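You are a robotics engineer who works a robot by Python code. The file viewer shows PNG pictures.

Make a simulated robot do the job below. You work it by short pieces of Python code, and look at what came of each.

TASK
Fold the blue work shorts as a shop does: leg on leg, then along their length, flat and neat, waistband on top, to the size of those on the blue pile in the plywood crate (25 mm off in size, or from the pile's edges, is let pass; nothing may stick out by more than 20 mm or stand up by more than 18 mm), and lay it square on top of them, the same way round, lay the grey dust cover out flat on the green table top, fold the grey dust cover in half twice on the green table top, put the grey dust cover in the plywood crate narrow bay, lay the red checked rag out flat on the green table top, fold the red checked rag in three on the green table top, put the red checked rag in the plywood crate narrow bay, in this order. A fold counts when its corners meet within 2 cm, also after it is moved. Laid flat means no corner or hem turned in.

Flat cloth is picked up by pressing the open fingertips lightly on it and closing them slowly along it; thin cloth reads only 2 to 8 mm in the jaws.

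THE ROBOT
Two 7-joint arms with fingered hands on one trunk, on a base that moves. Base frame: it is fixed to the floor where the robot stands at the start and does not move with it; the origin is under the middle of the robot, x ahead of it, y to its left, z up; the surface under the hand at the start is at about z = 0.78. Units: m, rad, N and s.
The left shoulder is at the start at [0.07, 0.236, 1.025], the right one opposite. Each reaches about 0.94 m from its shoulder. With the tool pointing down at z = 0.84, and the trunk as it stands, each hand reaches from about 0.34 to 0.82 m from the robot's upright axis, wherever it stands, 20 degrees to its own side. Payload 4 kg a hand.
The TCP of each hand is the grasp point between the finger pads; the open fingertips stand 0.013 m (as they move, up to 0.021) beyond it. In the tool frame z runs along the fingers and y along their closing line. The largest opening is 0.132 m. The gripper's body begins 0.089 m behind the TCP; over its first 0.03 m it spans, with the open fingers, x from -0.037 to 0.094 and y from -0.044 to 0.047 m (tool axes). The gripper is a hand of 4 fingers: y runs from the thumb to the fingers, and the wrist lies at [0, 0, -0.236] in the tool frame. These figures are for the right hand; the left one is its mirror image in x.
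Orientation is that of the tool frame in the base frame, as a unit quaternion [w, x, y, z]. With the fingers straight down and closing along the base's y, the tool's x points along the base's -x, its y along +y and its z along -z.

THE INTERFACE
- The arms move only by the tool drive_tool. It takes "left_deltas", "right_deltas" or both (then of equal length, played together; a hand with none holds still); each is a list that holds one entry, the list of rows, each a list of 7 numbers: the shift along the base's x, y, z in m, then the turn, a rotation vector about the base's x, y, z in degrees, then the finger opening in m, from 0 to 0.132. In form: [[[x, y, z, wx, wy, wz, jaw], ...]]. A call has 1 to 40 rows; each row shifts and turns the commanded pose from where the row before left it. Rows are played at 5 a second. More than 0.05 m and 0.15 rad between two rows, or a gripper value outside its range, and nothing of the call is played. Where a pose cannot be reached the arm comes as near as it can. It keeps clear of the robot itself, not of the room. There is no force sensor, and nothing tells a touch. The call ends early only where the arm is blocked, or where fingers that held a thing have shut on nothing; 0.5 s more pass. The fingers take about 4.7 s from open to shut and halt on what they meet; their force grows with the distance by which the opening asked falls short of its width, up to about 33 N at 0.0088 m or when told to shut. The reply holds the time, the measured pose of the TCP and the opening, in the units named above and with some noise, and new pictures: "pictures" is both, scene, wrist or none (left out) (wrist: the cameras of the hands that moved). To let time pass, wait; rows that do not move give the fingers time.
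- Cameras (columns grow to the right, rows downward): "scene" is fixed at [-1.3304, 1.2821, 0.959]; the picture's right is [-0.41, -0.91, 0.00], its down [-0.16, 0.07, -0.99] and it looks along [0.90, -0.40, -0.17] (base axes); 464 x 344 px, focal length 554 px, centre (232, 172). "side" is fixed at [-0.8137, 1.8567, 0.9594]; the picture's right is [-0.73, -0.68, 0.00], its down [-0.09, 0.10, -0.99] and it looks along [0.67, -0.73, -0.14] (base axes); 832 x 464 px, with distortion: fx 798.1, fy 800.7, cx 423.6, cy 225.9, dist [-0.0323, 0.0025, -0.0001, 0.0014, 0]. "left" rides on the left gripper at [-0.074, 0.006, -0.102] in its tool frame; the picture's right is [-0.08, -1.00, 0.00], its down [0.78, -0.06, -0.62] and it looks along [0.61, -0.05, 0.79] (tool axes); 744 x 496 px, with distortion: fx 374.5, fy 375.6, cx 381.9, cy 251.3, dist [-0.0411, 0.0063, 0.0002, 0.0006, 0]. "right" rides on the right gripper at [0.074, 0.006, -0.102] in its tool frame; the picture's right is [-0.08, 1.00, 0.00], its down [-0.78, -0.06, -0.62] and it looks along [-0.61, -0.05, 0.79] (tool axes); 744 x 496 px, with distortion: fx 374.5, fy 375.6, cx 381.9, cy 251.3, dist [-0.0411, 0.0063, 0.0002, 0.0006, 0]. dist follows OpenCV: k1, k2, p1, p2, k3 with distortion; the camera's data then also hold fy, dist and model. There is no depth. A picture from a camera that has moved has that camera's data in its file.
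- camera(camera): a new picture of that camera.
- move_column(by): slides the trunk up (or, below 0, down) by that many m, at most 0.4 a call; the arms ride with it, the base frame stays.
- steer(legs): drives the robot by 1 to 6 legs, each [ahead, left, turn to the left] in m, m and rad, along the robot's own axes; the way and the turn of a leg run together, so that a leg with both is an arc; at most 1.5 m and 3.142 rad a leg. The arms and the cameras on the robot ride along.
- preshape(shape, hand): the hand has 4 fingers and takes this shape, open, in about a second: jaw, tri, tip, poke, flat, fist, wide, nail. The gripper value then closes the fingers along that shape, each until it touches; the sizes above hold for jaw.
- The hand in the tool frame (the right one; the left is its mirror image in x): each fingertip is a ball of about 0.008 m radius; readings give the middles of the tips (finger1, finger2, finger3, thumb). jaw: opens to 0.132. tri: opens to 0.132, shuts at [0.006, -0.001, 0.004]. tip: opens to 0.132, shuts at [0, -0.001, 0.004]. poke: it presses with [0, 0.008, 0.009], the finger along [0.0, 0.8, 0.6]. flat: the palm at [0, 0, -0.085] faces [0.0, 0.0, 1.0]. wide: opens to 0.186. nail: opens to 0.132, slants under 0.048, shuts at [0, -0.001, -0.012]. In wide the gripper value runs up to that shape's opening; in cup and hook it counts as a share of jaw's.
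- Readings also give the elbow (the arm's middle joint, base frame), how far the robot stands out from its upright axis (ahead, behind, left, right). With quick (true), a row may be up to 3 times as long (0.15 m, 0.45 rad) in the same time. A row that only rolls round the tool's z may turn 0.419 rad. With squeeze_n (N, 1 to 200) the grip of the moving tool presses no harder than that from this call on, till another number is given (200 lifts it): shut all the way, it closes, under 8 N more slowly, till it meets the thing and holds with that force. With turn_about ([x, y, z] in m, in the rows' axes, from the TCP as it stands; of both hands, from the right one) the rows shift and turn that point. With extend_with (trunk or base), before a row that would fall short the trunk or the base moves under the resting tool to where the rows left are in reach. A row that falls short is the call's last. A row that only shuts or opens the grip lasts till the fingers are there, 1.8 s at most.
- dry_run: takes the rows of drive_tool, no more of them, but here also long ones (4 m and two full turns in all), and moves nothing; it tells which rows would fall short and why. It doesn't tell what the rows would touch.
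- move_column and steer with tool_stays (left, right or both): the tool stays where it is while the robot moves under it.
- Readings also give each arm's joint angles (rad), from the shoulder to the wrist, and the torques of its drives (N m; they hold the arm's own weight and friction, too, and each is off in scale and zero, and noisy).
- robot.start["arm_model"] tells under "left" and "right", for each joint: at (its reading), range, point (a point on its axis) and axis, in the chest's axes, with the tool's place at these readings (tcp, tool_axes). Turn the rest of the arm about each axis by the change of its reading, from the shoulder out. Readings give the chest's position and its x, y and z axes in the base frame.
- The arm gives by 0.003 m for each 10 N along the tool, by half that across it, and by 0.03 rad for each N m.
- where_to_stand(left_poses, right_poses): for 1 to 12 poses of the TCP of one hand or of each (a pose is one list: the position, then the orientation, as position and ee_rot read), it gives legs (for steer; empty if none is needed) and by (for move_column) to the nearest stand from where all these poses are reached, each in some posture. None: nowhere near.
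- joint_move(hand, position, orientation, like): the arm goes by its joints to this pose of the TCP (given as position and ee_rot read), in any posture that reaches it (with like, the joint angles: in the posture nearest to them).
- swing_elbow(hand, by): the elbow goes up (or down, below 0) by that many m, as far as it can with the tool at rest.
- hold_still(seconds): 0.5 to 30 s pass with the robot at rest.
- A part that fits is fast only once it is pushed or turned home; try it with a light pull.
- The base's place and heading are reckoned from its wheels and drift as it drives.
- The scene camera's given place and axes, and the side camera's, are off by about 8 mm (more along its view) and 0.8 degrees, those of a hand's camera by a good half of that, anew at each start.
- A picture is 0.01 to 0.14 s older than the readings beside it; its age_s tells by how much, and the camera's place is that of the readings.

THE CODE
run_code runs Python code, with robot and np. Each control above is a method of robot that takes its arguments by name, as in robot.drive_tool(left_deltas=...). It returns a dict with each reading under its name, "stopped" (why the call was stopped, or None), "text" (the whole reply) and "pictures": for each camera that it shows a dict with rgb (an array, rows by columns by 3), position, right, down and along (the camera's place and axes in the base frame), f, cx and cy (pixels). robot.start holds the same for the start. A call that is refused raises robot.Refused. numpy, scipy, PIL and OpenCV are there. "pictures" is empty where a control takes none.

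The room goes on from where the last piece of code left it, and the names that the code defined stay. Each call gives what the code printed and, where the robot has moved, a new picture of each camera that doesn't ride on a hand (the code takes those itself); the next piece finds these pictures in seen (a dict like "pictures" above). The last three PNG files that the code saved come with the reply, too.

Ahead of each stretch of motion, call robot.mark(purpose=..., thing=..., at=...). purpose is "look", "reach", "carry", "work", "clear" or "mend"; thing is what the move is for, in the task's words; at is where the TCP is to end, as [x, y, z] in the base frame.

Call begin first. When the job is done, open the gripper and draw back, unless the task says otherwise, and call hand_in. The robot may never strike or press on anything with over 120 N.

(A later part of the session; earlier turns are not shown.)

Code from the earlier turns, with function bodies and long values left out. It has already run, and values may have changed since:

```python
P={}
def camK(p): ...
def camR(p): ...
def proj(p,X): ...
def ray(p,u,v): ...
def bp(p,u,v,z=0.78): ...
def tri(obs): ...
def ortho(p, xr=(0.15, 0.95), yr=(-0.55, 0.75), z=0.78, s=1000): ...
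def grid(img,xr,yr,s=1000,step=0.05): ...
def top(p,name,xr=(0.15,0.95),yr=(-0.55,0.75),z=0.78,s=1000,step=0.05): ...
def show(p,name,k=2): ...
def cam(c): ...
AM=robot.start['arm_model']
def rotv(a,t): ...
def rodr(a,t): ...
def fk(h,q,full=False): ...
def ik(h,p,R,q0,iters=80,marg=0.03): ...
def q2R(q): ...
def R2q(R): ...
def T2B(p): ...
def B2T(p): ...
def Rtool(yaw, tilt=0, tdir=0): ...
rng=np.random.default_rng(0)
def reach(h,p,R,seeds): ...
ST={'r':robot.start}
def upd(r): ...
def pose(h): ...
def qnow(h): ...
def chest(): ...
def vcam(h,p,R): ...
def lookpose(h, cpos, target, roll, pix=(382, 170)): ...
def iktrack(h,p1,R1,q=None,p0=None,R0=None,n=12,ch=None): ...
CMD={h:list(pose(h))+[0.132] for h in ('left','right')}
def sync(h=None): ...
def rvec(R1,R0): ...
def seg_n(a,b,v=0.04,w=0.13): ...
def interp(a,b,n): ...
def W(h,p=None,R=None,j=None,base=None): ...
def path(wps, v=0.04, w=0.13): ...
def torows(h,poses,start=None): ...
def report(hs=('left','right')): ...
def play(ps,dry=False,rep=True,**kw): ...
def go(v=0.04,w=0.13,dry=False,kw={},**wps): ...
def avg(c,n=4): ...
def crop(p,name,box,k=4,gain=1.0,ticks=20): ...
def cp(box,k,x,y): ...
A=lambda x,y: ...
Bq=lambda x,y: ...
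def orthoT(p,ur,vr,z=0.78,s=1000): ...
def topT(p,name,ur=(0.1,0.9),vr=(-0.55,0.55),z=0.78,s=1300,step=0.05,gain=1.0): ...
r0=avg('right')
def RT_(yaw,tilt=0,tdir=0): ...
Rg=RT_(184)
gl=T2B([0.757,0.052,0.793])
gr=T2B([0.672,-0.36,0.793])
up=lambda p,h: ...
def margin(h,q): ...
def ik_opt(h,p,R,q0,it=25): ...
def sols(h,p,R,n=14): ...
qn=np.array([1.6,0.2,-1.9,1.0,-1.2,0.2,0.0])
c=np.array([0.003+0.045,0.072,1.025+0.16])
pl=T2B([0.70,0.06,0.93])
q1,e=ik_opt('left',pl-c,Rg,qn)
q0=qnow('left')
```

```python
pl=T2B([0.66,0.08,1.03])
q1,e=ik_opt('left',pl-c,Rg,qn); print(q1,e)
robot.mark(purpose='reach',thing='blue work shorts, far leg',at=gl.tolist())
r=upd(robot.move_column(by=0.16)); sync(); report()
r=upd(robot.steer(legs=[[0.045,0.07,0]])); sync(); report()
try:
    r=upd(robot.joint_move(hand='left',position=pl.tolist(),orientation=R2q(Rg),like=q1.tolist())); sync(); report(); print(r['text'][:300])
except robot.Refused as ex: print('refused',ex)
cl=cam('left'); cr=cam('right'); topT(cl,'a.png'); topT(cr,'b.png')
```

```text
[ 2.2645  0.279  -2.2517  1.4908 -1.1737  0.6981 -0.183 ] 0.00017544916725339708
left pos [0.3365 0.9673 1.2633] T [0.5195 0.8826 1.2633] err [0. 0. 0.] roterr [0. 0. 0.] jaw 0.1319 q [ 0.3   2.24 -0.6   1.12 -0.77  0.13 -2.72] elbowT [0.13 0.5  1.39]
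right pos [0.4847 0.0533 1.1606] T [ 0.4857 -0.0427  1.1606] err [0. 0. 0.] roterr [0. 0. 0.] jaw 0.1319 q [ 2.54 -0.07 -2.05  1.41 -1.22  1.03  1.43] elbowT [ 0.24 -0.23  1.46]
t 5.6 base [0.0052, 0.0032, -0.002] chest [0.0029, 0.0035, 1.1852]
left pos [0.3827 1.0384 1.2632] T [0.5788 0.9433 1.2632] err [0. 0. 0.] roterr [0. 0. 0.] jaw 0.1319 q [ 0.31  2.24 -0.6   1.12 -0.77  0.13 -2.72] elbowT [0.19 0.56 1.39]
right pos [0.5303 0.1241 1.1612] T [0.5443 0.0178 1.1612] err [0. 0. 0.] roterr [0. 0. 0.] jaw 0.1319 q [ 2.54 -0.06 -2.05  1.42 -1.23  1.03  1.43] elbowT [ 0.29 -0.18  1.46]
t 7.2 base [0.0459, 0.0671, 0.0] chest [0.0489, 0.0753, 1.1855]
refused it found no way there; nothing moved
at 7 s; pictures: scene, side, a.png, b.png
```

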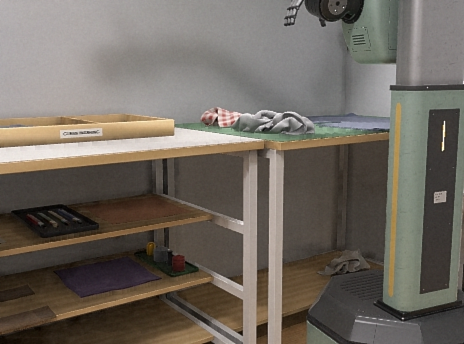

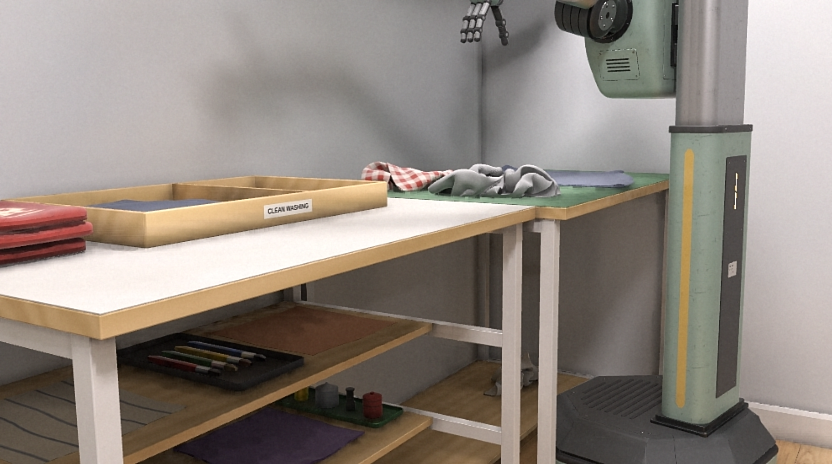

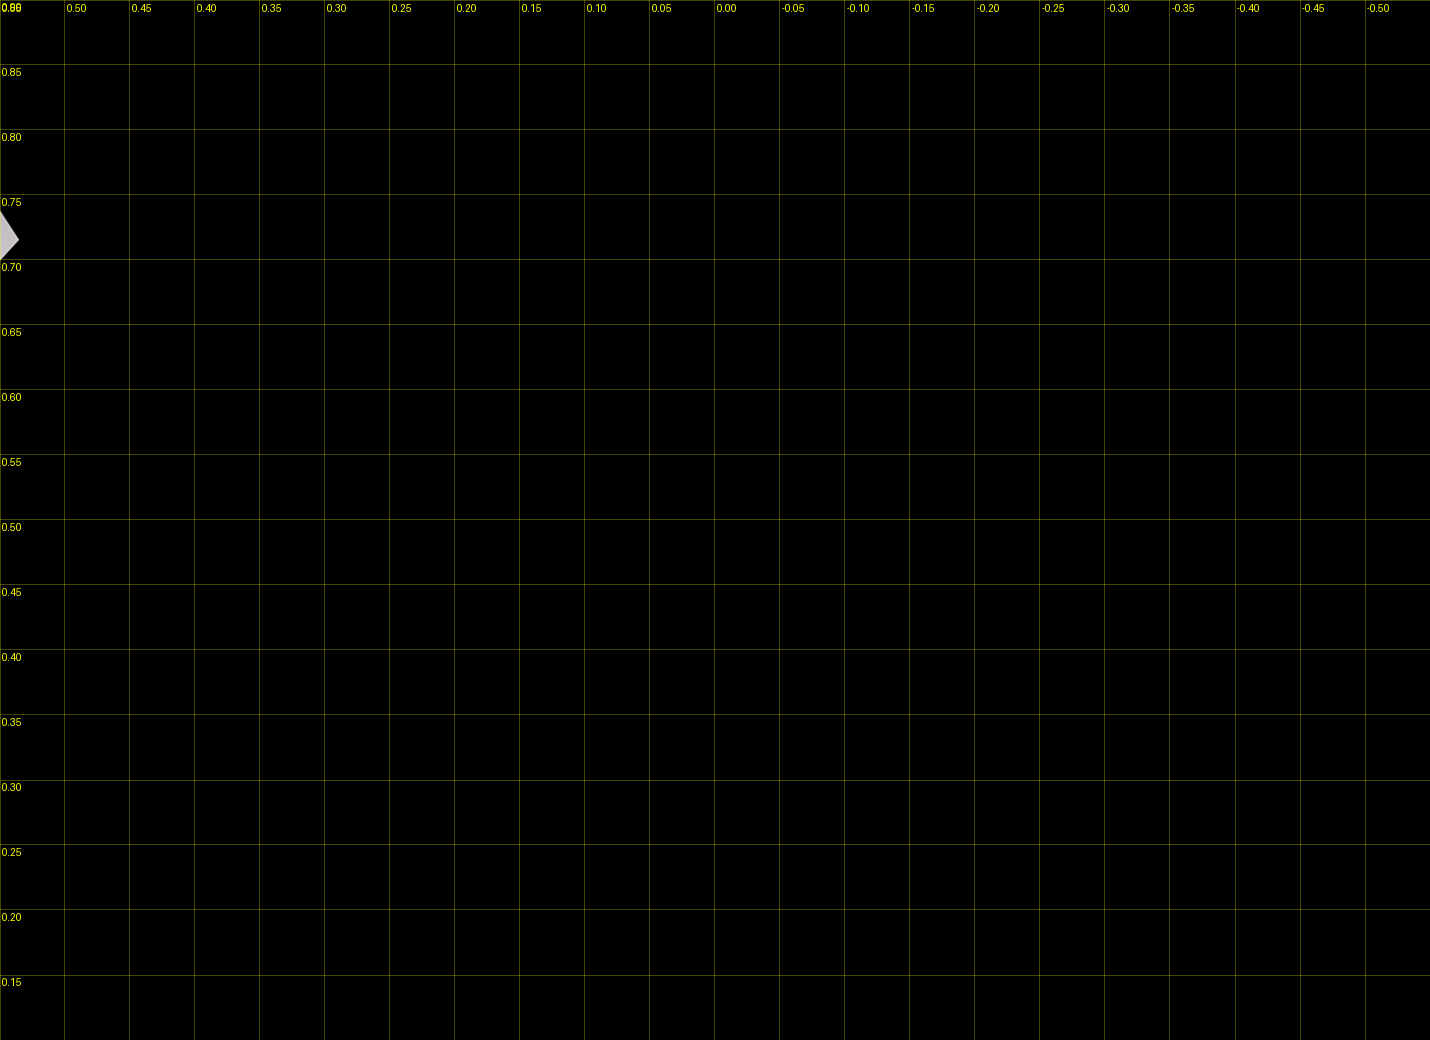

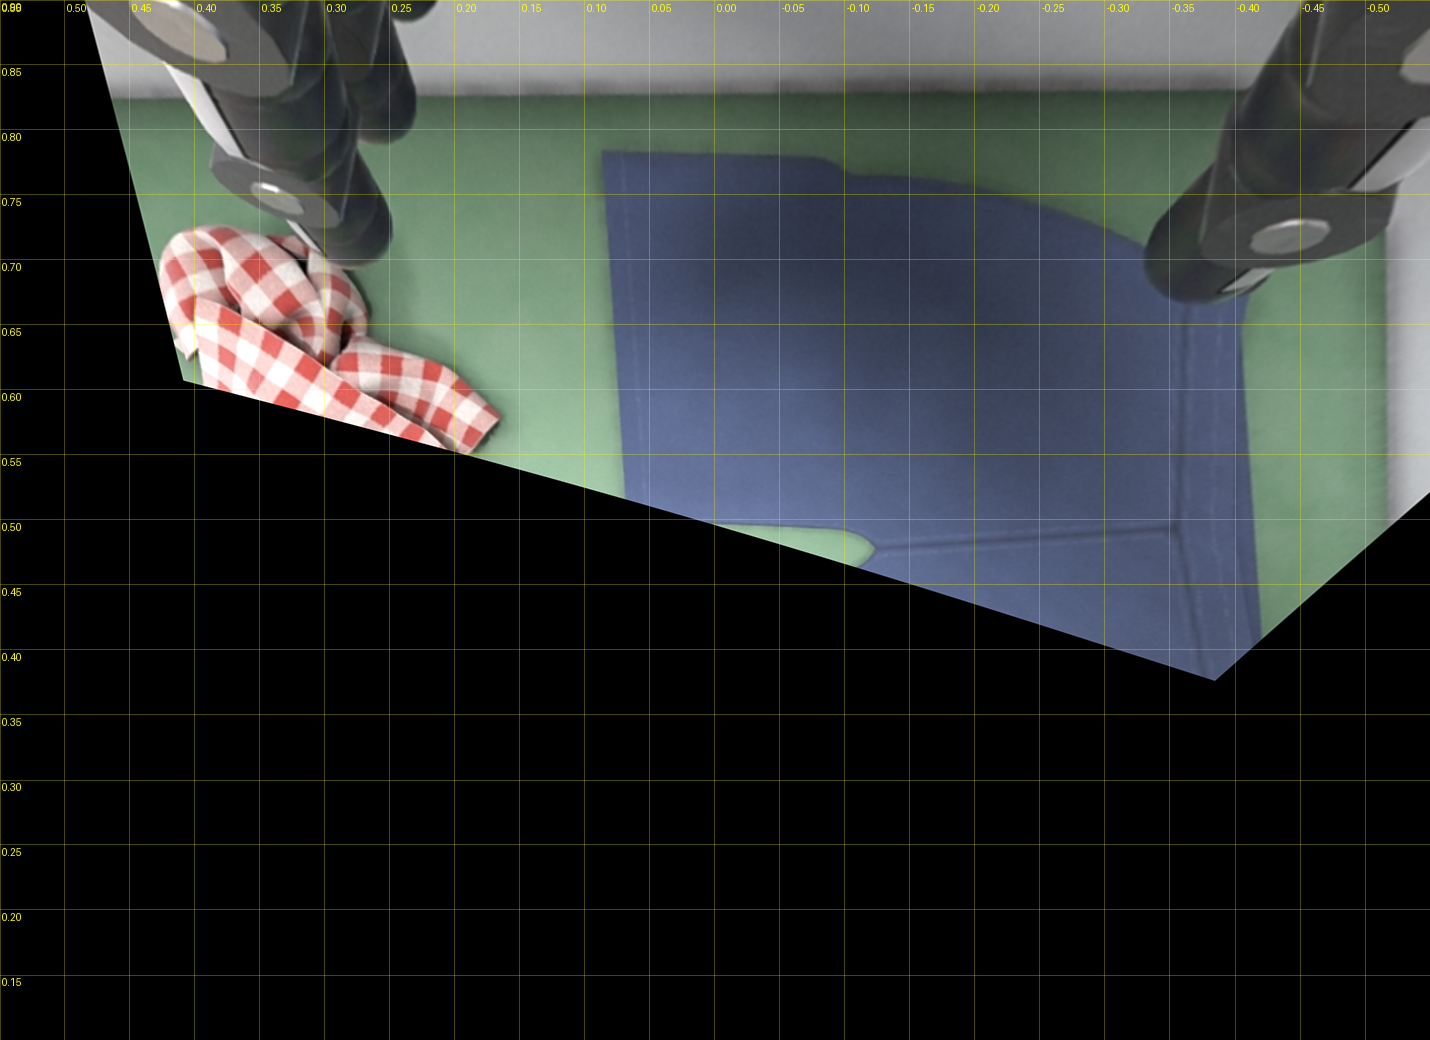

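```python
CMD['right'][1]=Rtool(90)@np.eye(3) if False else CMD['right'][1]
ps=path(dict(right=[(T2B([0.655,-0.345,0.93]),Rg,0.05)]),v=0.04)
play(ps,dry=True)
robot.mark(purpose='reach',thing='blue work shorts, far waist corner',at=gr.tolist())
r=play(ps)
cr=avg('right',3); show(cr,'b.png')
c,_=chest()
q1,e=ik_opt('left',pl-c,Rg,qn); print(q1,e)
robot.mark(purpose='reach',thing='blue work shorts, far hem corner',at=gl.tolist())
try:
    r=upd(robot.joint_move(hand='left',position=pl.tolist(),orientation=R2q(Rg),like=q1.tolist())); sync('left'); report(); print(r['text'][:300])
    cl=cam('left'); show(cl,'a.png')
except robot.Refused as ex: print('refused',ex)
```

```text
every row is in reach
right fingertips at the last pose, as now bent (base frame): [[0.644, -0.254, 0.926], [0.637, -0.232, 0.926], [0.631, -0.209, 0.926], [0.781, -0.193, 0.927]]
right pos [ 0.7092 -0.2114  0.9305] T [ 0.654  -0.3463  0.9305] err [-0.7 -1.4  0.5] roterr [-0.1  0.4  0.1] jaw 0.0461 q [ 1.99  0.4  -2.33  1.12 -1.2   0.6  -1.16] elbowT [ 0.36 -0.36  1.3 ]
t 10.8 base [0.0456, 0.0667, -0.001] chest [0.0485, 0.0725, 1.185]
[ 2.2651  0.279  -2.2509  1.4929 -1.1732  0.6977 -0.1807] 0.00017705313895097953
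left pos [0.6326 0.2069 1.0286] T [0.6609 0.0789 1.0286] err [0. 0. 0.] roterr [0. 0. 0.] jaw 0.1319 q [ 2.26  0.3  -2.21  1.5  -1.21  0.67 -0.19] elbowT [0.46 0.3  1.39]
right pos [ 0.7099 -0.2133  0.9305] T [ 0.6543 -0.3483  0.9305] err [-0.  -3.3  0.5] roterr [-0.   0.3 -0. ] jaw 0.0493 q [ 2.    0.4  -2.33  1.13 -1.2   0.6  -1.15] elbowT [ 0.36 -0.36  1.3 ]
t 16.1 base [0.0456, 0.0667, -0.001] chest [0.0503, 0.0701, 1.1843]
t: 16.1
left_position: [0.6326, 0.2069, 1.0286]
left_ee_rot: [-0.001, 0.795, -0.607, 0.001]
left_gripper_width: 0.1319
left_shape: jaw
left_fingertips: [[-0.0229, 0.0741, 0.0047], [-0.0004, 0.0738, 0.0045], [0.0227, 0.0747, 0.0043], [-0.0008, -0.0761, 0.0037]]
left_joint angles: [2.258, 0.298, -2.21
at 16 s; pictures: scene, side, b.png, a.png
```

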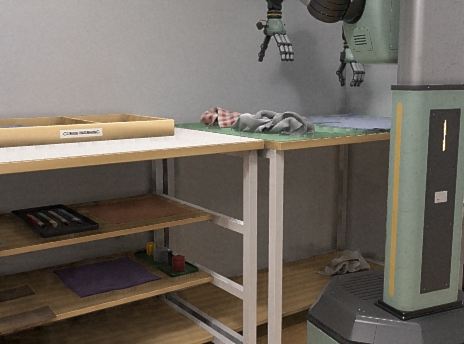

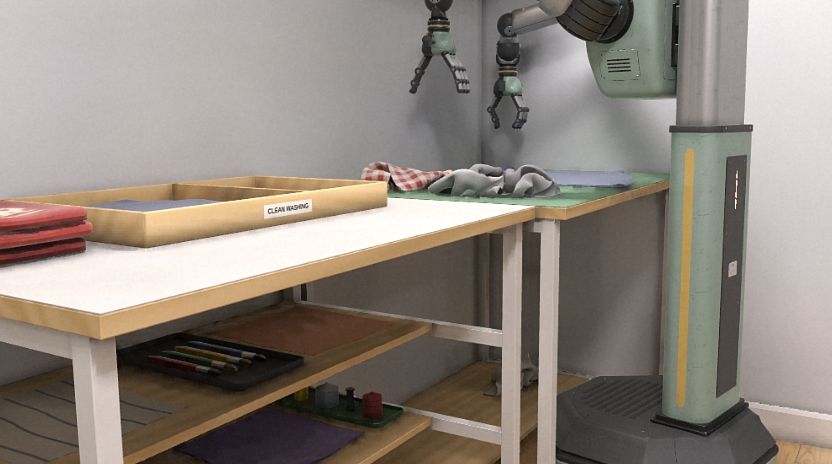

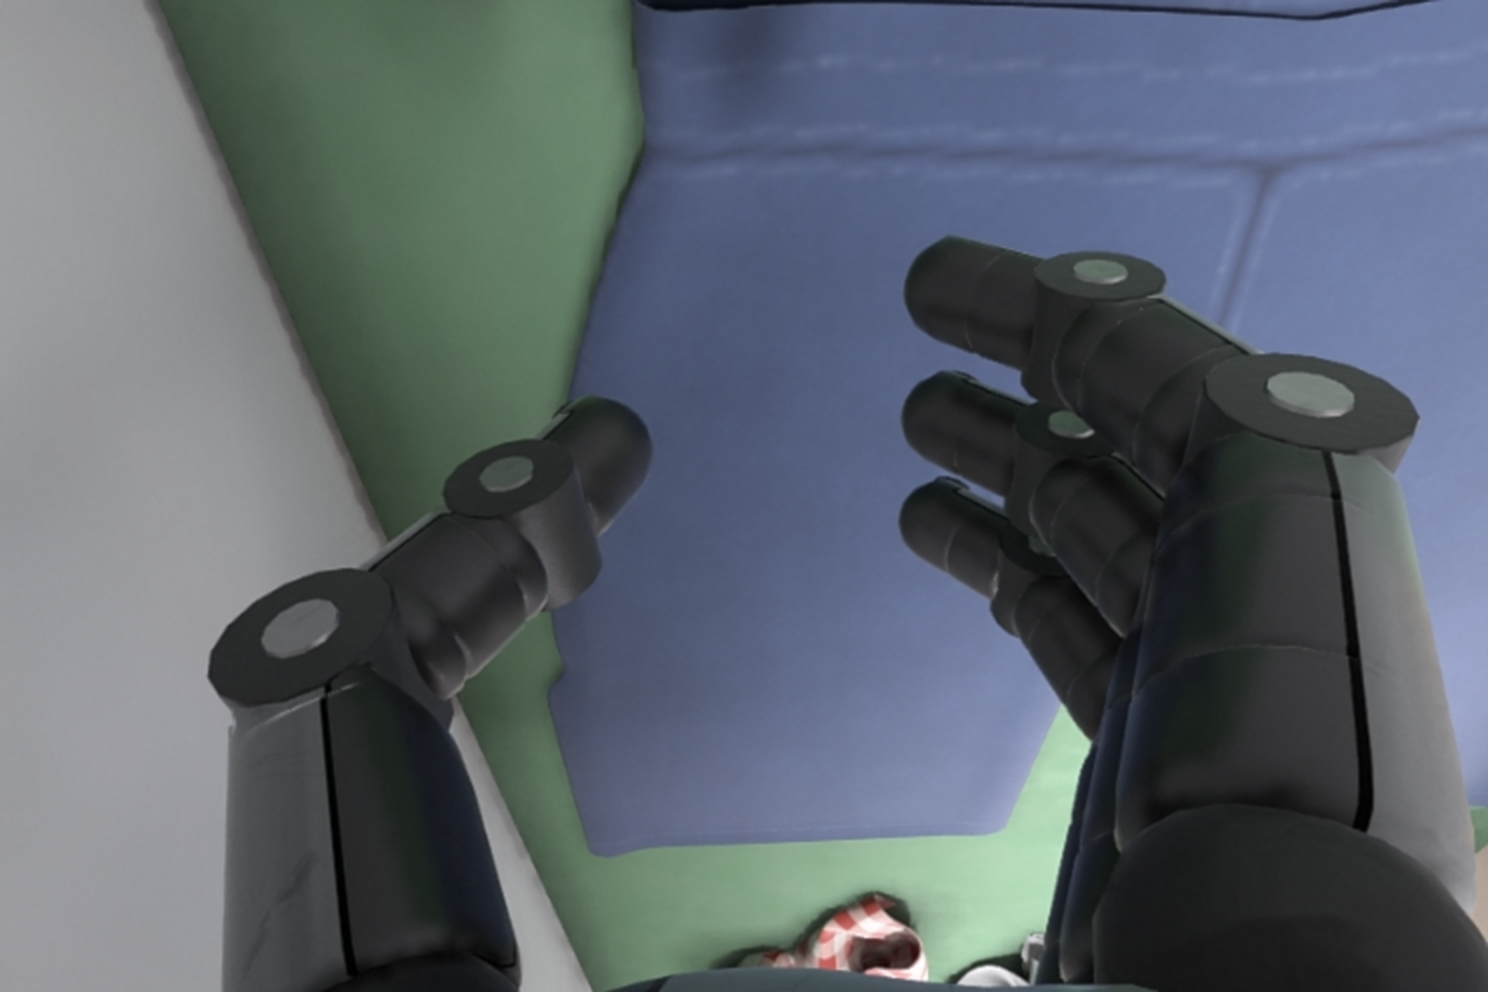

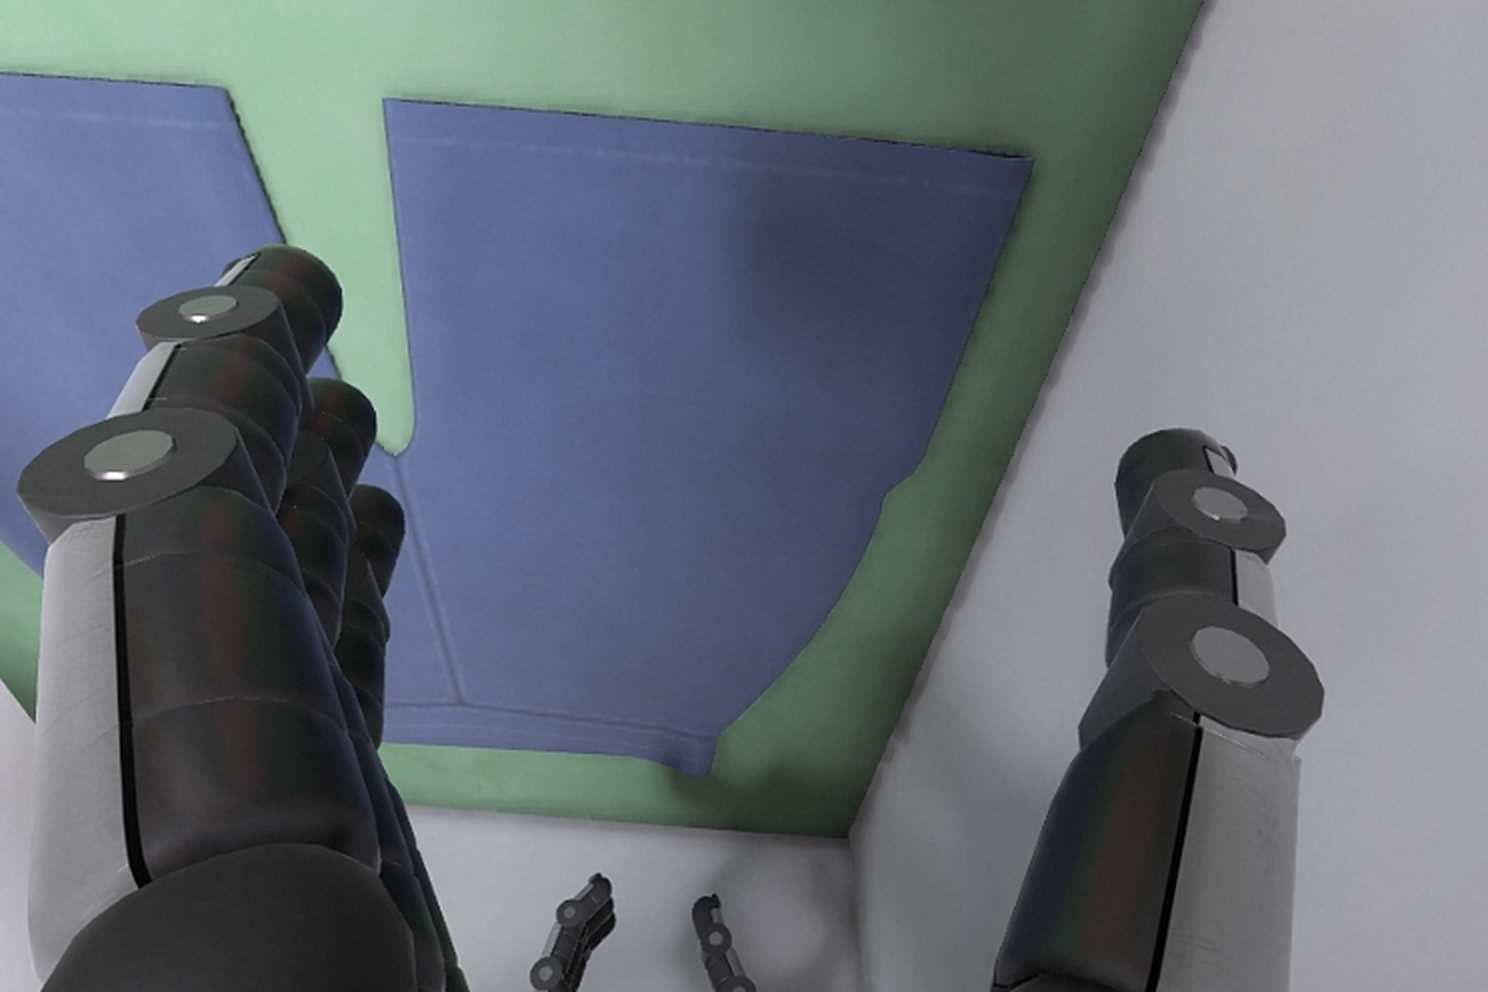

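```python
cl=avg('left',3); cr2=avg('right',3)
H=lambda x,y:(x/2-.25,y/2-.25)
for n,obs in dict(hemfi=[(r0,*H(1056,106)),(cl,*H(385,98))],hemfo=[(r0,*H(1113,595)),(cl,*H(1033,158))],crotch=[(r0,*H(585,187)),(cl,*H(397,456))],
   seam=[(r0,*H(178,364)),(cl,*H(461,703)),(cr,*H(1268,170))],hemni=[(P['left'],*H(1348,117)),(cl,*H(227,87))],wb=[(cl,*H(716,738)),(cr,*H(643,150))],wc=[(cl,*H(709,775)),(cr,*H(637,0))]).items():
    X,e=tri(obs); print(n,B2T(X),e)
topT(cl,'a.png',(0.25,0.88),(-0.55,0.2),z=0.782,s=1800); topT(cr2,'b.png',(0.4,0.88),(-0.55,0.2),z=0.782,s=1800)
print(ST['r']['right_fingertips'])
```

```text
hemfi [0.4986 0.0713 0.7784] [array([ 1.5, -1.5]), array([1.3, 1.6])]
hemfo [0.7765 0.089  0.7856] [array([ 0.7, -0.7]), array([0.5, 1.3])]
crotch [ 0.4761 -0.1196  0.7776] [array([ 1.4, -2. ]), array([0.9, 1.6])]
seam [ 0.4897 -0.3543  0.7757] [array([-4.3, -5.8]), array([1.9, 2.4]), array([-7. ,  4.5])]
hemni [0.4359 0.0708 0.7842] [array([1.2, 1.5]), array([ 1.7, -1.2])]
wb [ 0.6887 -0.3637  0.7759] [array([1.6, 0.4]), array([ 4.3, -0.1])]
wc [ 0.6865 -0.405   0.7834] [array([0.9, 0.2]), array([ 2.8, -0. ])]
[[0.0235, 0.0317, 0.0047], [-0.0001, 0.0322, 0.0053], [-0.0227, 0.0318, 0.0051], [0.0001, -0.0349, 0.0035]]
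at 16 s; pictures: a.png, b.png
```

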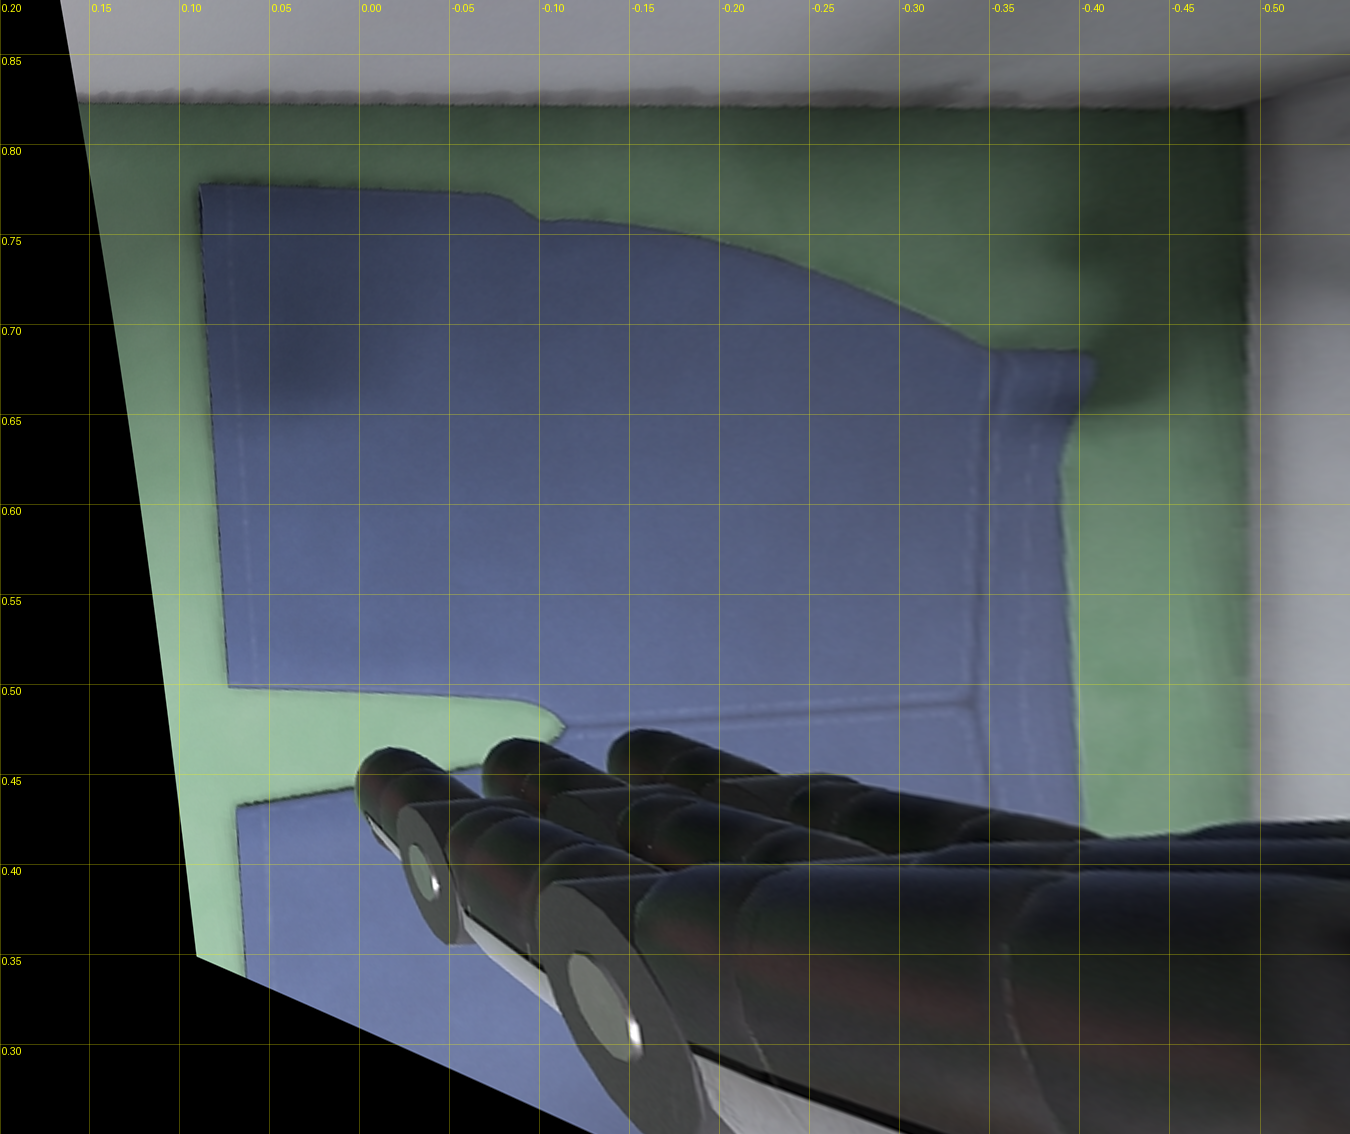

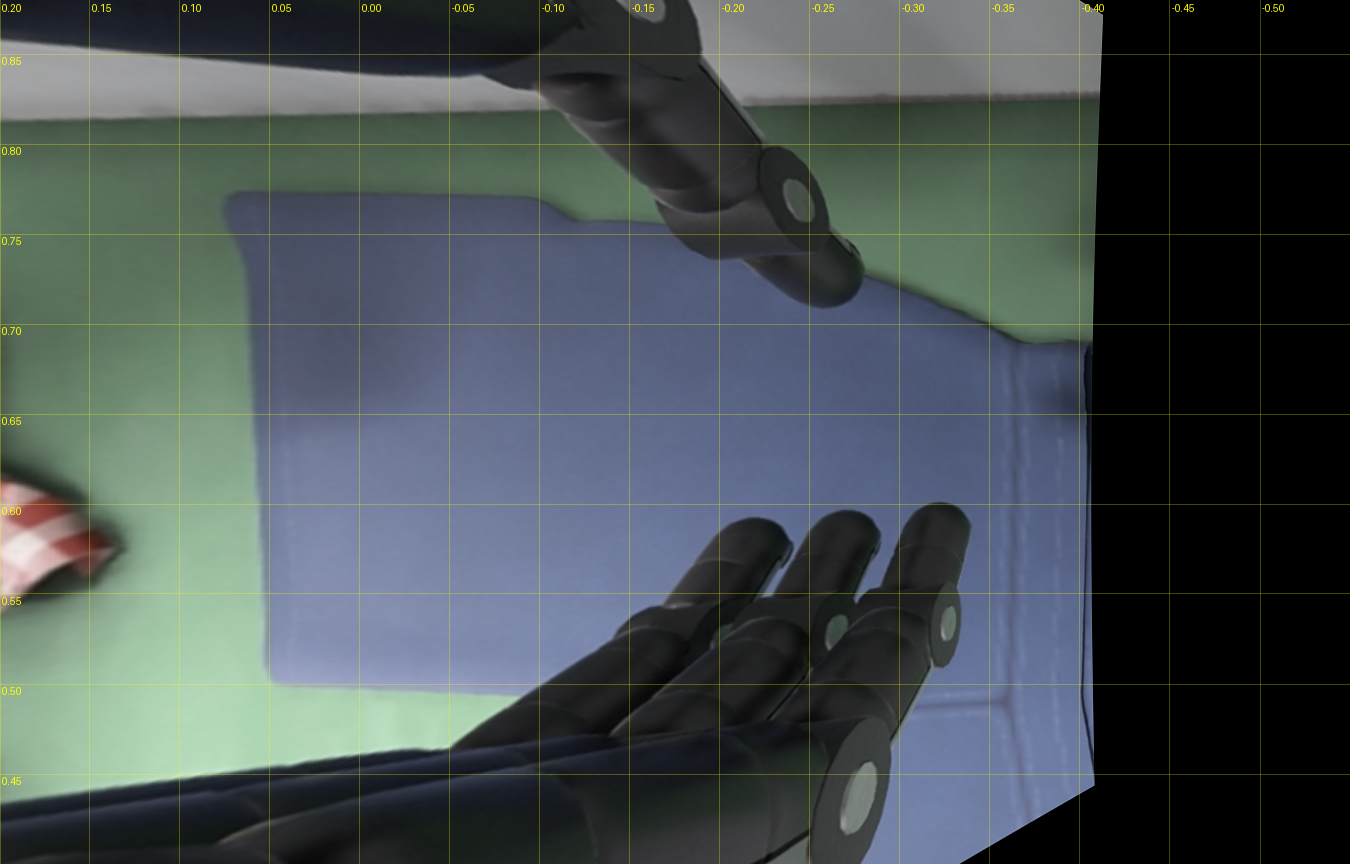

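```python
sync()
def tips(h):
    p,R=pose(h); return np.array([p+R@np.array(t) for t in ST['r'][h+'_fingertips']])
def tau(h): return np.array(ST['r'][h+'_joint torques'])
def force(h,dt):
    pc,Rc,pts,ax=fk(h,qnow(h),True); J=np.cross(ax,pc-pts).T
    return -np.linalg.lstsq(J.T[:6],dt[:6],rcond=0.02)[0]
gl=T2B([0.755,0.052,0.799]); gr=T2B([0.667,-0.372,0.799])
robot.mark(purpose='reach',thing='blue work shorts, far hem and waist corners',at=gl.tolist())
ps=path(dict(left=[(up(gl,0.05)-T2B([0.005,0,0]),Rg,0.04),(gl,None,None)],right=[(up(gr,0.05),Rg,0.04),(gr,None,None)]),v=[0.02,0.015])
play(ps,dry=True)
r=play(ps)
for h in ('left','right'): print(h,tau(h),[B2T(t) for t in tips(h)])
show(cam('left'),'a.png');show(cam('right'),'b.png')
```

```text
every row is in reach
left fingertips at the last pose, as now bent (base frame): [[0.651, 0.202, 0.796], [0.657, 0.18, 0.796], [0.663, 0.158, 0.796], [0.802, 0.22, 0.797]]
right fingertips at the last pose, as now bent (base frame): [[0.702, -0.264, 0.794], [0.696, -0.242, 0.794], [0.69, -0.219, 0.794], [0.759, -0.224, 0.797]]
left pos [0.7293 0.199  0.8008] T [0.7542 0.0522 0.8008] err [-0.9  0.1  1.8] roterr [-0.2  0.1  0.1] jaw 0.0412 q [ 1.66  0.08 -2.2   0.81 -1.14  0.48 -0.48] elbowT [0.51 0.21 1.2 ]
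right pos [ 0.727  -0.2328  0.7997] T [ 0.6673 -0.3707  0.7997] err [0.  1.3 0.7] roterr [ 0.1 -0.2  0.1] jaw 0.0398 q [ 1.69  0.39 -2.25  0.91 -1.1   0.46 -1.25] elbowT [ 0.38 -0.36  1.21]
t 20.3 base [0.0456, 0.0667, -0.001] chest [0.051, 0.0698, 1.1869]
left [26.   -0.14  4.95 -4.26 -0.07  0.06 -0.04] [array([0.7251, 0.074 , 0.7958]), array([0.7261, 0.0493, 0.7955]), array([0.7277, 0.0267, 0.7959]), array([0.7844, 0.0538, 0.7975])]
right [19.56 -0.44  4.82 -2.85 -0.01  0.   -0.05] [array([ 0.6409, -0.396 ,  0.7948]), array([ 0.6397, -0.3728,  0.7958]), array([ 0.6376, -0.3499,  0.7945]), array([ 0.6972, -0.3681,  0.7954])]
at 20 s; pictures: scene, side, a.png, b.png
```

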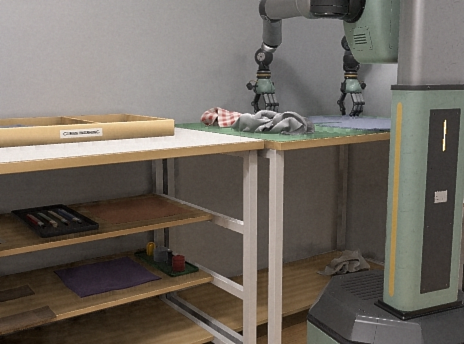

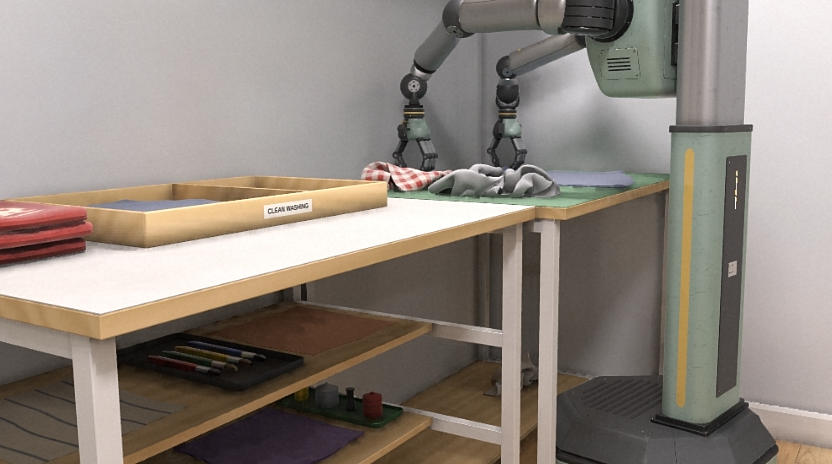

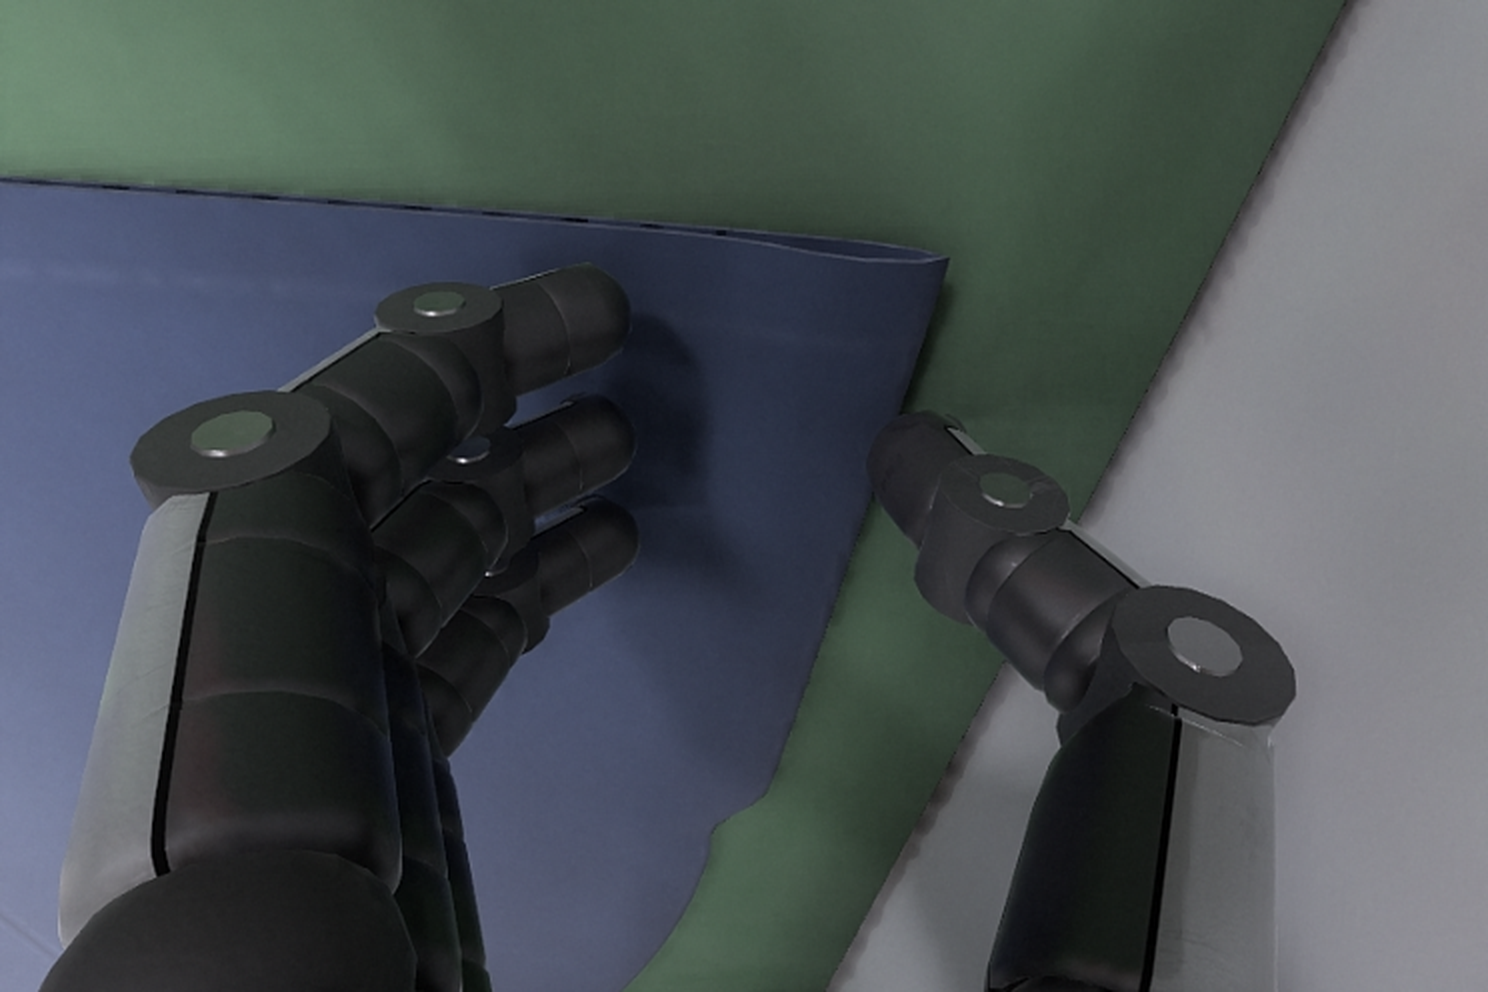

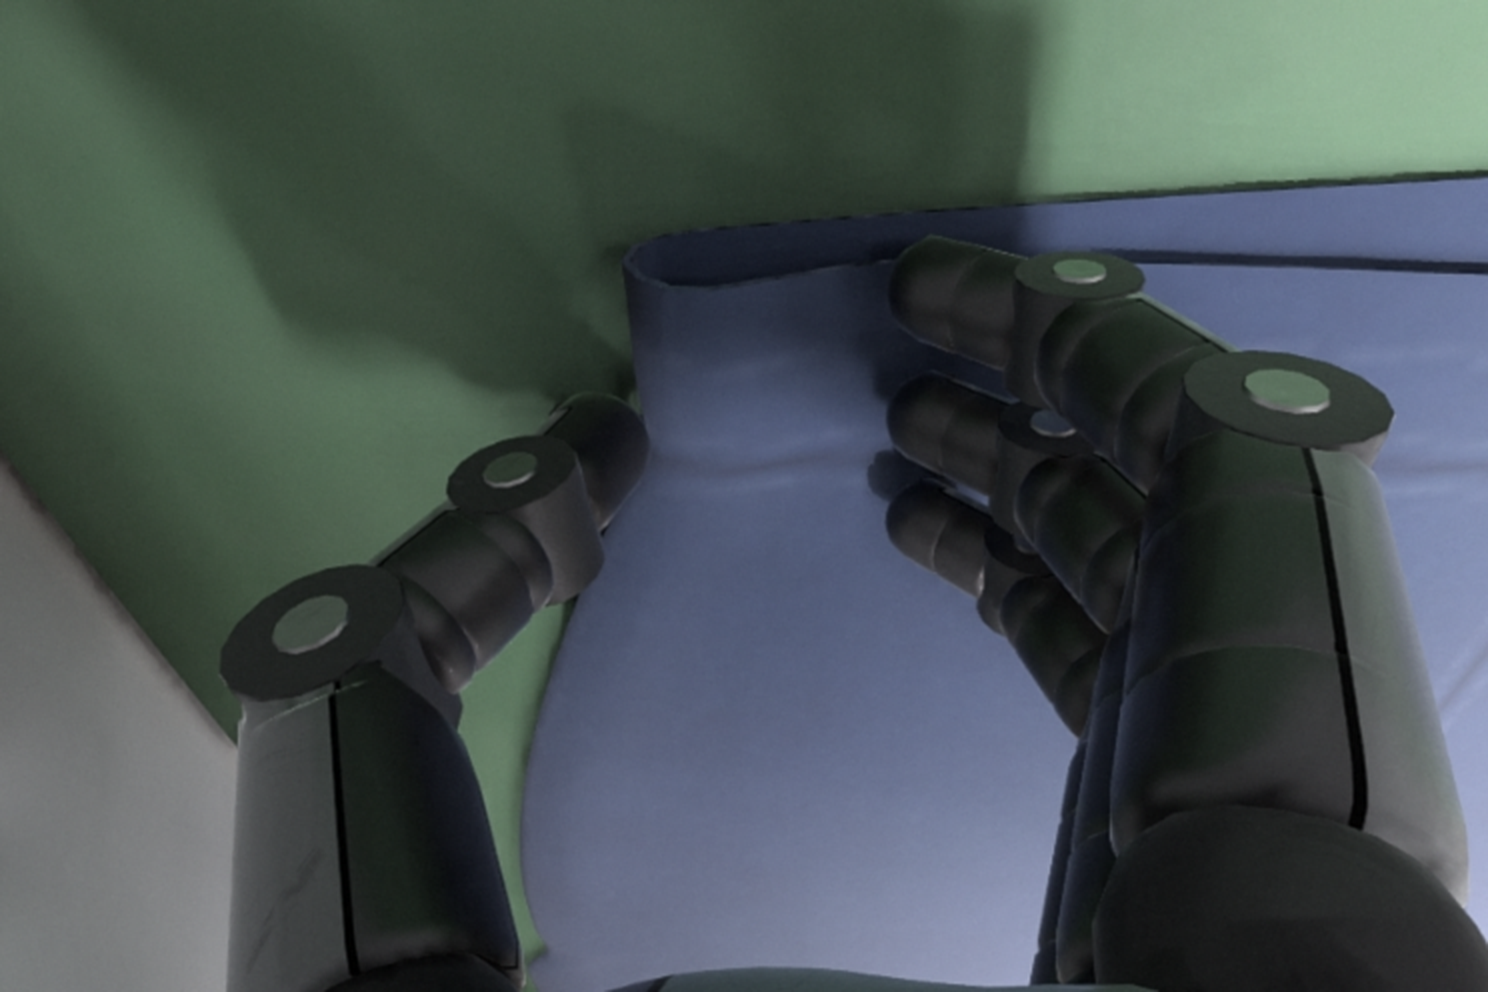

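```python
def touch(hs,zs,thr=3.0,dxy=None):
    t0={h:tau(h) for h in hs}; act=list(hs); e0={h:pose(h)[0][2]-CMD[h][0][2] for h in hs}
    for z in zs:
        if not act: break
        ps={h:[(np.r_[CMD[h][0][:2]+(0 if dxy is None or h not in dxy else np.array(dxy[h][:2])),z],CMD[h][1],CMD[h][2])] for h in act}; dxy=None
        play(ps,rep=False)
        for h in list(act):
            F=force(h,tau(h)-t0[h]); p,_=pose(h)
            print(h,'cmd',z,'z',p[2],'F',np.round(F,1),'tipz',np.round([t[2] for t in ST['r'][h+'_fingertips']],4),'jaw',ST['r'][h+'_gripper_width'])
            if F[2]>thr: act.remove(h)
touch(['left','right'],[0.794,0.792,0.790,0.788,0.786],dxy={'left':T2B([0.002,0,0]),'right':T2B([0.002,0,0])})
report()
show(cam('left'),'a.png',1.5);show(cam('right'),'b.png',1.5)
```

```text
left cmd 0.794 z 0.7963 F [-0.2  0.   0.2] tipz [0.005  0.0054 0.005  0.0032] jaw 0.0412
right cmd 0.794 z 0.7972 F [-2.3 -0.6  3.8] tipz [0.0054 0.005  0.0051 0.0044] jaw 0.0401
left cmd 0.792 z 0.7941 F [ 0.2 -0.5  1.5] tipz [0.005  0.0054 0.005  0.0032] jaw 0.0412
left cmd 0.79 z 0.794 F [-0.4 -0.4  5.9] tipz [0.0061 0.0054 0.005  0.0032] jaw 0.0401
left pos [0.7305 0.1999 0.794 ] T [0.7555 0.0529 0.794 ] err [-1.6  0.6  4. ] roterr [-0.2  0.1  0.2] jaw 0.0401 q [ 1.64  0.06 -2.22  0.78 -1.13  0.5  -0.49] elbowT [0.51 0.21 1.19]
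right pos [ 0.7281 -0.2327  0.7971] T [ 0.6684 -0.3709  0.7971] err [-0.8  1.   3.1] roterr [ 0.  0. -0.] jaw 0.0396 q [ 1.68  0.37 -2.26  0.87 -1.1   0.48 -1.25] elbowT [ 0.39 -0.35  1.2 ]
t 23.0 base [0.0456, 0.0667, -0.001] chest [0.0498, 0.0696, 1.187]
at 23 s; pictures: scene, side, a.png, b.png
```

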